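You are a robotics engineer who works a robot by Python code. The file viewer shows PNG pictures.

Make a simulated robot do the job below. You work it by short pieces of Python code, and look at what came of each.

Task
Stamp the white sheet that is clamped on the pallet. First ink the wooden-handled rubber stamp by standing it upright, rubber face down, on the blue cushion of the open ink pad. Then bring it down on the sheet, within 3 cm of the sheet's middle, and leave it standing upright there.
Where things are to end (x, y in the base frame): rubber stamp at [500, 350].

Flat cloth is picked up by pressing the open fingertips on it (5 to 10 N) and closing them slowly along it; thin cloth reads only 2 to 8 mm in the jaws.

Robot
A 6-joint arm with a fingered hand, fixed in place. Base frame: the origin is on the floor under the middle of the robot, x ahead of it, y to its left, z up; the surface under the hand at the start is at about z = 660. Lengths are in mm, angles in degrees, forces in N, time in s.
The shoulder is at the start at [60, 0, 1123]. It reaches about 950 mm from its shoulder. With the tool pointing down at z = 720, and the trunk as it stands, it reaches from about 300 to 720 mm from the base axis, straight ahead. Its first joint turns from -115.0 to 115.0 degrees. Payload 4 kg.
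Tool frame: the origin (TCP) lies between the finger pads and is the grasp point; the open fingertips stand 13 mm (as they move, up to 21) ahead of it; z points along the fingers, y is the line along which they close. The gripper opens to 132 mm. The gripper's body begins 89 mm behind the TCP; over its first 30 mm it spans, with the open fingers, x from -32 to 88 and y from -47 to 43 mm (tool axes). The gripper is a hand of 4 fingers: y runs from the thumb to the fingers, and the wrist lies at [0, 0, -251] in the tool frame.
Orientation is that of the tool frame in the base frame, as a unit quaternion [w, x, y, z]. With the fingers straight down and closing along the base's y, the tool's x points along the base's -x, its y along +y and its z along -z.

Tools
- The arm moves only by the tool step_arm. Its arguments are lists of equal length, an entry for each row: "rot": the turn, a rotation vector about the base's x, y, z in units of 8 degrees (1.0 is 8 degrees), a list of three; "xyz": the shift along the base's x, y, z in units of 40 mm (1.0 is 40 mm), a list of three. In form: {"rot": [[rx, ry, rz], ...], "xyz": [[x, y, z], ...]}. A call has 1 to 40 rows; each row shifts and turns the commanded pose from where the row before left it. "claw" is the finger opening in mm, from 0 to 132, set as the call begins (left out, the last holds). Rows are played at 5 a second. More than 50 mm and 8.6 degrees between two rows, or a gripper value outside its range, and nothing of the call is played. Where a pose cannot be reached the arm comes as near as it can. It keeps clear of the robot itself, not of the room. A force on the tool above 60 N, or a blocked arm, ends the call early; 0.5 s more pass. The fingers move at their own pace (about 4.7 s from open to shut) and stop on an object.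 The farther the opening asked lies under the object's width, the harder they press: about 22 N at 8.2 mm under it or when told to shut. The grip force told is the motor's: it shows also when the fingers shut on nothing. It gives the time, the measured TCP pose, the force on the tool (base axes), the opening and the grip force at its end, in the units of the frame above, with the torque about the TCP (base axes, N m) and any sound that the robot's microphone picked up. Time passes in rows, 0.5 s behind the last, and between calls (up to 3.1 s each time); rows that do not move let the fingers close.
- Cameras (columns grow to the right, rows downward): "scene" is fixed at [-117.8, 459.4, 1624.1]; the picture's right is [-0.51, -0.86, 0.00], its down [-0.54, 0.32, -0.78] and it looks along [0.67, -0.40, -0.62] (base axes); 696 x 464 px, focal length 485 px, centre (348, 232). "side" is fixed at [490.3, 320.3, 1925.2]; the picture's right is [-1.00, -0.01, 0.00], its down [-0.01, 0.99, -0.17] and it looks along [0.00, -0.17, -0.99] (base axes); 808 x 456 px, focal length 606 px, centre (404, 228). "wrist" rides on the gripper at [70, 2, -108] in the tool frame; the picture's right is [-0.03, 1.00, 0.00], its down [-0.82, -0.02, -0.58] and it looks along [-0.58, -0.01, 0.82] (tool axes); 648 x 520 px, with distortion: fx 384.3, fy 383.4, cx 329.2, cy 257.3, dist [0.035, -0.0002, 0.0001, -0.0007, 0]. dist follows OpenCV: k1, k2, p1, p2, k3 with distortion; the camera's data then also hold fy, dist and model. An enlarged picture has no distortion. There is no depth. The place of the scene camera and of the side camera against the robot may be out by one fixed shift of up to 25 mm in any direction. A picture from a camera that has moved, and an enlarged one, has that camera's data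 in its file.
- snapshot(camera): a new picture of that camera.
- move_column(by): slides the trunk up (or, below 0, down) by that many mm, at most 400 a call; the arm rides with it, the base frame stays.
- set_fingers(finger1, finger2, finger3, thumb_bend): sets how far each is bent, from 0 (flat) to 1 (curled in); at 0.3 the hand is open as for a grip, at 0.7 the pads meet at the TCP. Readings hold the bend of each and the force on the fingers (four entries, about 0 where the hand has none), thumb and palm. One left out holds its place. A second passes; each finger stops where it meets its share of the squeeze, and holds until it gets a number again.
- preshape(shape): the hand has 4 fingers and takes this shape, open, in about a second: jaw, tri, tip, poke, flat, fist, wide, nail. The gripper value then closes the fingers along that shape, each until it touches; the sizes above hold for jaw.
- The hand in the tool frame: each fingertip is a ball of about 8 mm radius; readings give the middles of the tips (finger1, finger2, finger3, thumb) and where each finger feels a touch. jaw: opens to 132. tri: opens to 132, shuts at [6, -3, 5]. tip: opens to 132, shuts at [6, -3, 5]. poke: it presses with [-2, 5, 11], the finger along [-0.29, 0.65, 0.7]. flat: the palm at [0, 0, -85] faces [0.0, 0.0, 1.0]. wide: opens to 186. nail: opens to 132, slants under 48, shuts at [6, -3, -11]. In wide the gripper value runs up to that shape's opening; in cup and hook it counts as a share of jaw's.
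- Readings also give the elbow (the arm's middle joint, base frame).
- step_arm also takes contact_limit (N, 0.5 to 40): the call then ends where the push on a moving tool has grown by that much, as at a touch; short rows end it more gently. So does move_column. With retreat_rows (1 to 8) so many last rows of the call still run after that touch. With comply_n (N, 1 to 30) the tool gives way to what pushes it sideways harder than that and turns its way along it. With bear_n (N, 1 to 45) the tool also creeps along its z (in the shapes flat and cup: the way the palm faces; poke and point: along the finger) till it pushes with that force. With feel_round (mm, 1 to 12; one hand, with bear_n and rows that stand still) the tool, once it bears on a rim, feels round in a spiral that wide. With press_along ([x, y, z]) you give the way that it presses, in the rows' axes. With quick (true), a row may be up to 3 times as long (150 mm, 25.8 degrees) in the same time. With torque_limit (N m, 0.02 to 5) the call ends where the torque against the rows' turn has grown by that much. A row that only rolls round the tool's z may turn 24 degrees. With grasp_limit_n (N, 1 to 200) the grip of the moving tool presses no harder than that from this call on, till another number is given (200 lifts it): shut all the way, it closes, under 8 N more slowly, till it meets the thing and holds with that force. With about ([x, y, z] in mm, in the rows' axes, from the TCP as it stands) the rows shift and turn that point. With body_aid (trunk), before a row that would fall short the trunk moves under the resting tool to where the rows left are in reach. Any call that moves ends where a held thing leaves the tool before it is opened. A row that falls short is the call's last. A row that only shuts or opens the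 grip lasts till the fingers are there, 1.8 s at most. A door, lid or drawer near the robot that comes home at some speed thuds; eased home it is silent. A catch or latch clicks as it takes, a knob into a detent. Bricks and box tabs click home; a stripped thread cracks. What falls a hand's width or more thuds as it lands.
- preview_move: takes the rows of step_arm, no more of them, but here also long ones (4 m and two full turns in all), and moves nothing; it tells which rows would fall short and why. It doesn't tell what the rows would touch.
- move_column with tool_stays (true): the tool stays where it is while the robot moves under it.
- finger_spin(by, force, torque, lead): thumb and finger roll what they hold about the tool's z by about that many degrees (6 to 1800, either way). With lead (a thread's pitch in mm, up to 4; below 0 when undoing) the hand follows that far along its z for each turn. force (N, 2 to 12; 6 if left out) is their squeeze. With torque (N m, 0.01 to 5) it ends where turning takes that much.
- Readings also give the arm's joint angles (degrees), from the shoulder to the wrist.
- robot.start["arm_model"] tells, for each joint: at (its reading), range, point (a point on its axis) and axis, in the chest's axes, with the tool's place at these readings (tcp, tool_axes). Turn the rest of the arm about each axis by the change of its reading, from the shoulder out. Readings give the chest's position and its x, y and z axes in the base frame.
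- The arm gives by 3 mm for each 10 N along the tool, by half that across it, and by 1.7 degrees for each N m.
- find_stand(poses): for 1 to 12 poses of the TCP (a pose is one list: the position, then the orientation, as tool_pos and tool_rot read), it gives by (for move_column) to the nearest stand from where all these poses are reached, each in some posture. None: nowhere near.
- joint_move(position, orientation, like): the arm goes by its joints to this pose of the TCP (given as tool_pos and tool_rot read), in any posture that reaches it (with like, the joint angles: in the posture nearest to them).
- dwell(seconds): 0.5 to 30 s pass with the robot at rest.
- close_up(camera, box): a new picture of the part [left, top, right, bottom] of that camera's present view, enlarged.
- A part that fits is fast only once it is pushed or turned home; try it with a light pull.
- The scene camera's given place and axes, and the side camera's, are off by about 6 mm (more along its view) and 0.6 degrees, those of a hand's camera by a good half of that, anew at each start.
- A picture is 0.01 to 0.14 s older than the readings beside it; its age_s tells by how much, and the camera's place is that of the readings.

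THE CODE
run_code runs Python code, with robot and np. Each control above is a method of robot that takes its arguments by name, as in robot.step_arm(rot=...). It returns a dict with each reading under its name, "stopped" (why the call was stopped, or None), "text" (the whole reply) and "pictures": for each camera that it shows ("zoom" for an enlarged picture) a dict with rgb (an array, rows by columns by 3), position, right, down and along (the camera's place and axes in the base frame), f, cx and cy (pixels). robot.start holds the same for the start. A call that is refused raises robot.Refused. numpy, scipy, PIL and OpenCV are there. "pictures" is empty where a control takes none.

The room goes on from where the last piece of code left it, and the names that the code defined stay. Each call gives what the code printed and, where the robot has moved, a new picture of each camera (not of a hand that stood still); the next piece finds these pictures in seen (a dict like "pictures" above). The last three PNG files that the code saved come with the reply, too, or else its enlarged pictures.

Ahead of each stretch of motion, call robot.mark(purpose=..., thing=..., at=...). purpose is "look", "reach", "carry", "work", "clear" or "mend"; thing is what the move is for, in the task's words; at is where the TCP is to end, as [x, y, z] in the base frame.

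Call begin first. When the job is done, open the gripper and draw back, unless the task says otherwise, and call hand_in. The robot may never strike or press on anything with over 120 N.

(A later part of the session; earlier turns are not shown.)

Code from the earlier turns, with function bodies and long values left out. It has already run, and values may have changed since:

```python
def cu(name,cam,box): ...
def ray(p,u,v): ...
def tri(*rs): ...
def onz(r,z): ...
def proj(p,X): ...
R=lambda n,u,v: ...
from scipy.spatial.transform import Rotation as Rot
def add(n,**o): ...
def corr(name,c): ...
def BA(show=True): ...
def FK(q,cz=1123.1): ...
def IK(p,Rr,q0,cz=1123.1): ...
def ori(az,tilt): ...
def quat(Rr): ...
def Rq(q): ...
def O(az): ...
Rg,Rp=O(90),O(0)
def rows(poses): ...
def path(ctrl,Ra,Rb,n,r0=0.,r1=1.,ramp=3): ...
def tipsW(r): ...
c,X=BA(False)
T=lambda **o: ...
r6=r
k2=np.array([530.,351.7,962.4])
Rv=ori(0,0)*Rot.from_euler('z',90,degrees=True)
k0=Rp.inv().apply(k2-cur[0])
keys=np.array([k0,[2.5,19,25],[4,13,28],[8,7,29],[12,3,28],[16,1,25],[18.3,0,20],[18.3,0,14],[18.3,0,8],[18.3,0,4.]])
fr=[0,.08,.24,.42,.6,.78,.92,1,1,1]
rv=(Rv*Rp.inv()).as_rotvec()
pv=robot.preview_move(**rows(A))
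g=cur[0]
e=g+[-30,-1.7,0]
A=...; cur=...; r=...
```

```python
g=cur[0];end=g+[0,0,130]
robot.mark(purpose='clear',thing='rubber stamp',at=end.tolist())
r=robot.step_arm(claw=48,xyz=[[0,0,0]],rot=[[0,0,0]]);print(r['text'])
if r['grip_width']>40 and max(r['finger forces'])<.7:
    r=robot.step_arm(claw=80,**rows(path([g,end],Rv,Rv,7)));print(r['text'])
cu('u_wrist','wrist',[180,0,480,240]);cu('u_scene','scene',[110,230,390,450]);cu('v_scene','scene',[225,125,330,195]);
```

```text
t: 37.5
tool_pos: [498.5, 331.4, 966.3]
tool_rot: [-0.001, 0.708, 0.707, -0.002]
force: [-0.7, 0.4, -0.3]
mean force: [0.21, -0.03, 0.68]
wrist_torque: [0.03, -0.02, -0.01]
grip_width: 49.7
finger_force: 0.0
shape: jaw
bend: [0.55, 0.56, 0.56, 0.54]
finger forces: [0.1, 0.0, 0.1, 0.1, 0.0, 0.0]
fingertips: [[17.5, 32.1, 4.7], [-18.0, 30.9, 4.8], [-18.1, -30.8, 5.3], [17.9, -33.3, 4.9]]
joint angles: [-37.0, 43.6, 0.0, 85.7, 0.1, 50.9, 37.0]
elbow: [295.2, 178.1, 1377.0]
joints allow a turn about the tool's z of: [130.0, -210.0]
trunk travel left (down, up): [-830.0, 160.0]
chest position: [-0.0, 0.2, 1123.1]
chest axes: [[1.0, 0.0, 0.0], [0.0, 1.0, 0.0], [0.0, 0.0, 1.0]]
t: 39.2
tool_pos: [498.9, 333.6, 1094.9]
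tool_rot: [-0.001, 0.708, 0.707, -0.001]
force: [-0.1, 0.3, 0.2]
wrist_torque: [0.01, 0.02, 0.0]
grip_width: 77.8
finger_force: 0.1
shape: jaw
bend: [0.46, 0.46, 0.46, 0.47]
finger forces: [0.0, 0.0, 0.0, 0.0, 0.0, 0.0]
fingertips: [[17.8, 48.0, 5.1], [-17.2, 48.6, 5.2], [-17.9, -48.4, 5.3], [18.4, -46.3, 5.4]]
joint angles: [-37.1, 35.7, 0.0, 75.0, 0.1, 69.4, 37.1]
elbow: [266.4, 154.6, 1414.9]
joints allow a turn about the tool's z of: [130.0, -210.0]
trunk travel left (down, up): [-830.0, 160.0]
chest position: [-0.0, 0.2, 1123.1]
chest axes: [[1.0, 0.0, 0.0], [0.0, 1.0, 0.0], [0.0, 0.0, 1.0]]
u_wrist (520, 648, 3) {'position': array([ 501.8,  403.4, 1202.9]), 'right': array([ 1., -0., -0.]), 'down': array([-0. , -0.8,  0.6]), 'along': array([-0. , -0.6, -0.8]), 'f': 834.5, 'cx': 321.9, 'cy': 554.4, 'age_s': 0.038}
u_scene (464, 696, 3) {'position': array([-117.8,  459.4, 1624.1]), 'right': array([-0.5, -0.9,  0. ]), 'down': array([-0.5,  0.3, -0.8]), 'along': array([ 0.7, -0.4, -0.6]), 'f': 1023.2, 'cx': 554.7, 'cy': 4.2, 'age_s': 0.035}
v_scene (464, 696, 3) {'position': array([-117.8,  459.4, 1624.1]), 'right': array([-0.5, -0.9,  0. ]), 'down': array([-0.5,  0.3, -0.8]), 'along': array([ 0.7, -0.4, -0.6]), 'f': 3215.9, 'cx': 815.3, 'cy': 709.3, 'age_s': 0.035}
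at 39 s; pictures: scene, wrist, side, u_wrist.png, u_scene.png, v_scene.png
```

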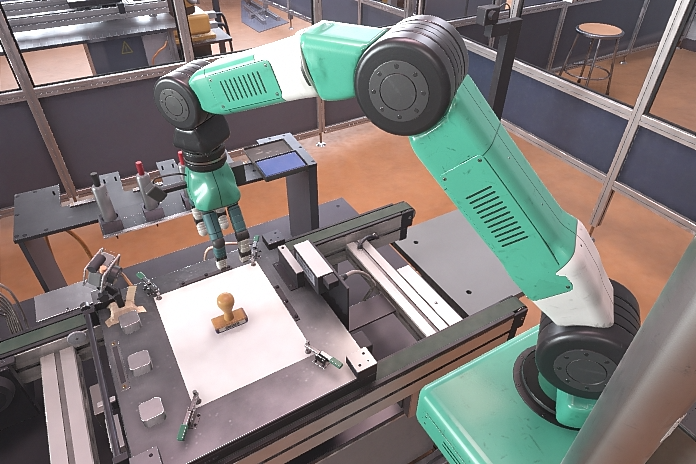

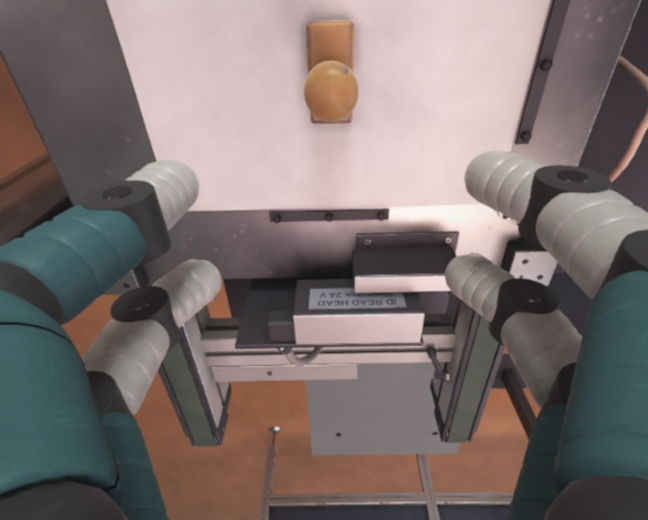

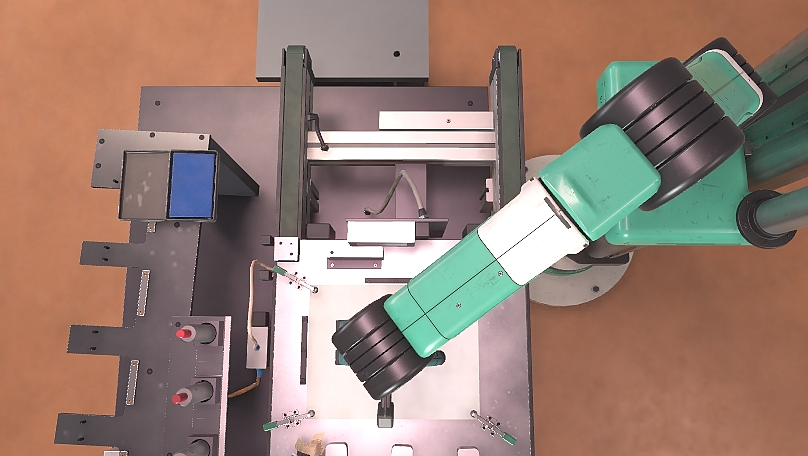

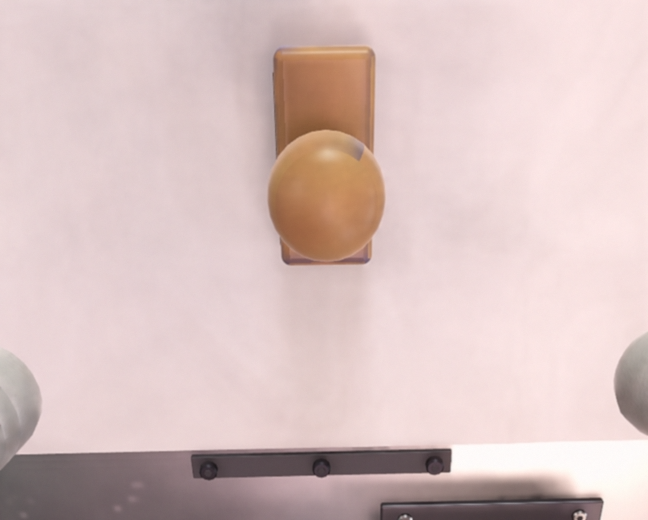

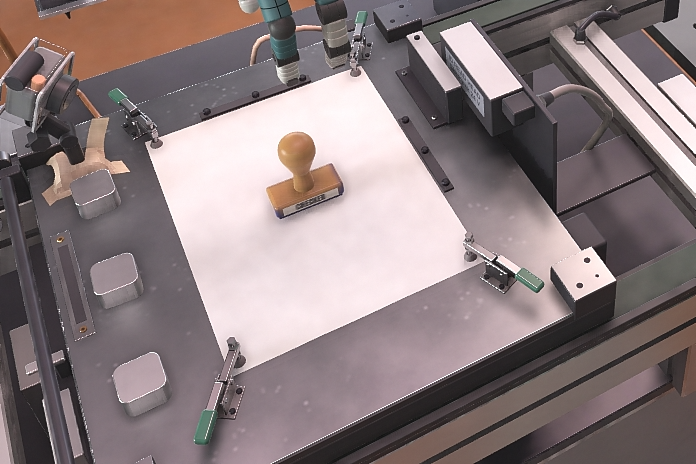

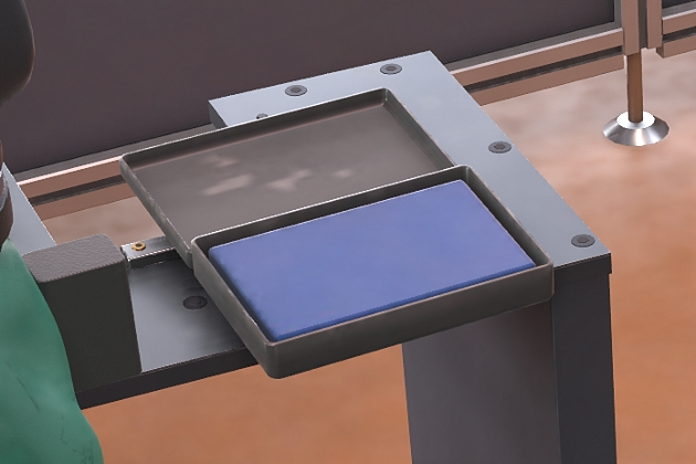

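```python
print(T(u_wrist=(326,196),u_scene=(296.5,150)),(X['sh1']+X['sh2'])/2)
```

```text
(array([500.5, 349.6, 962.1]), [0.4, 0.4]) [500.7 350.3 901. ]
at 39 s; pictures: none, as the robot has not moved
```

Request:
hand_in()

```text
Handed in.
```

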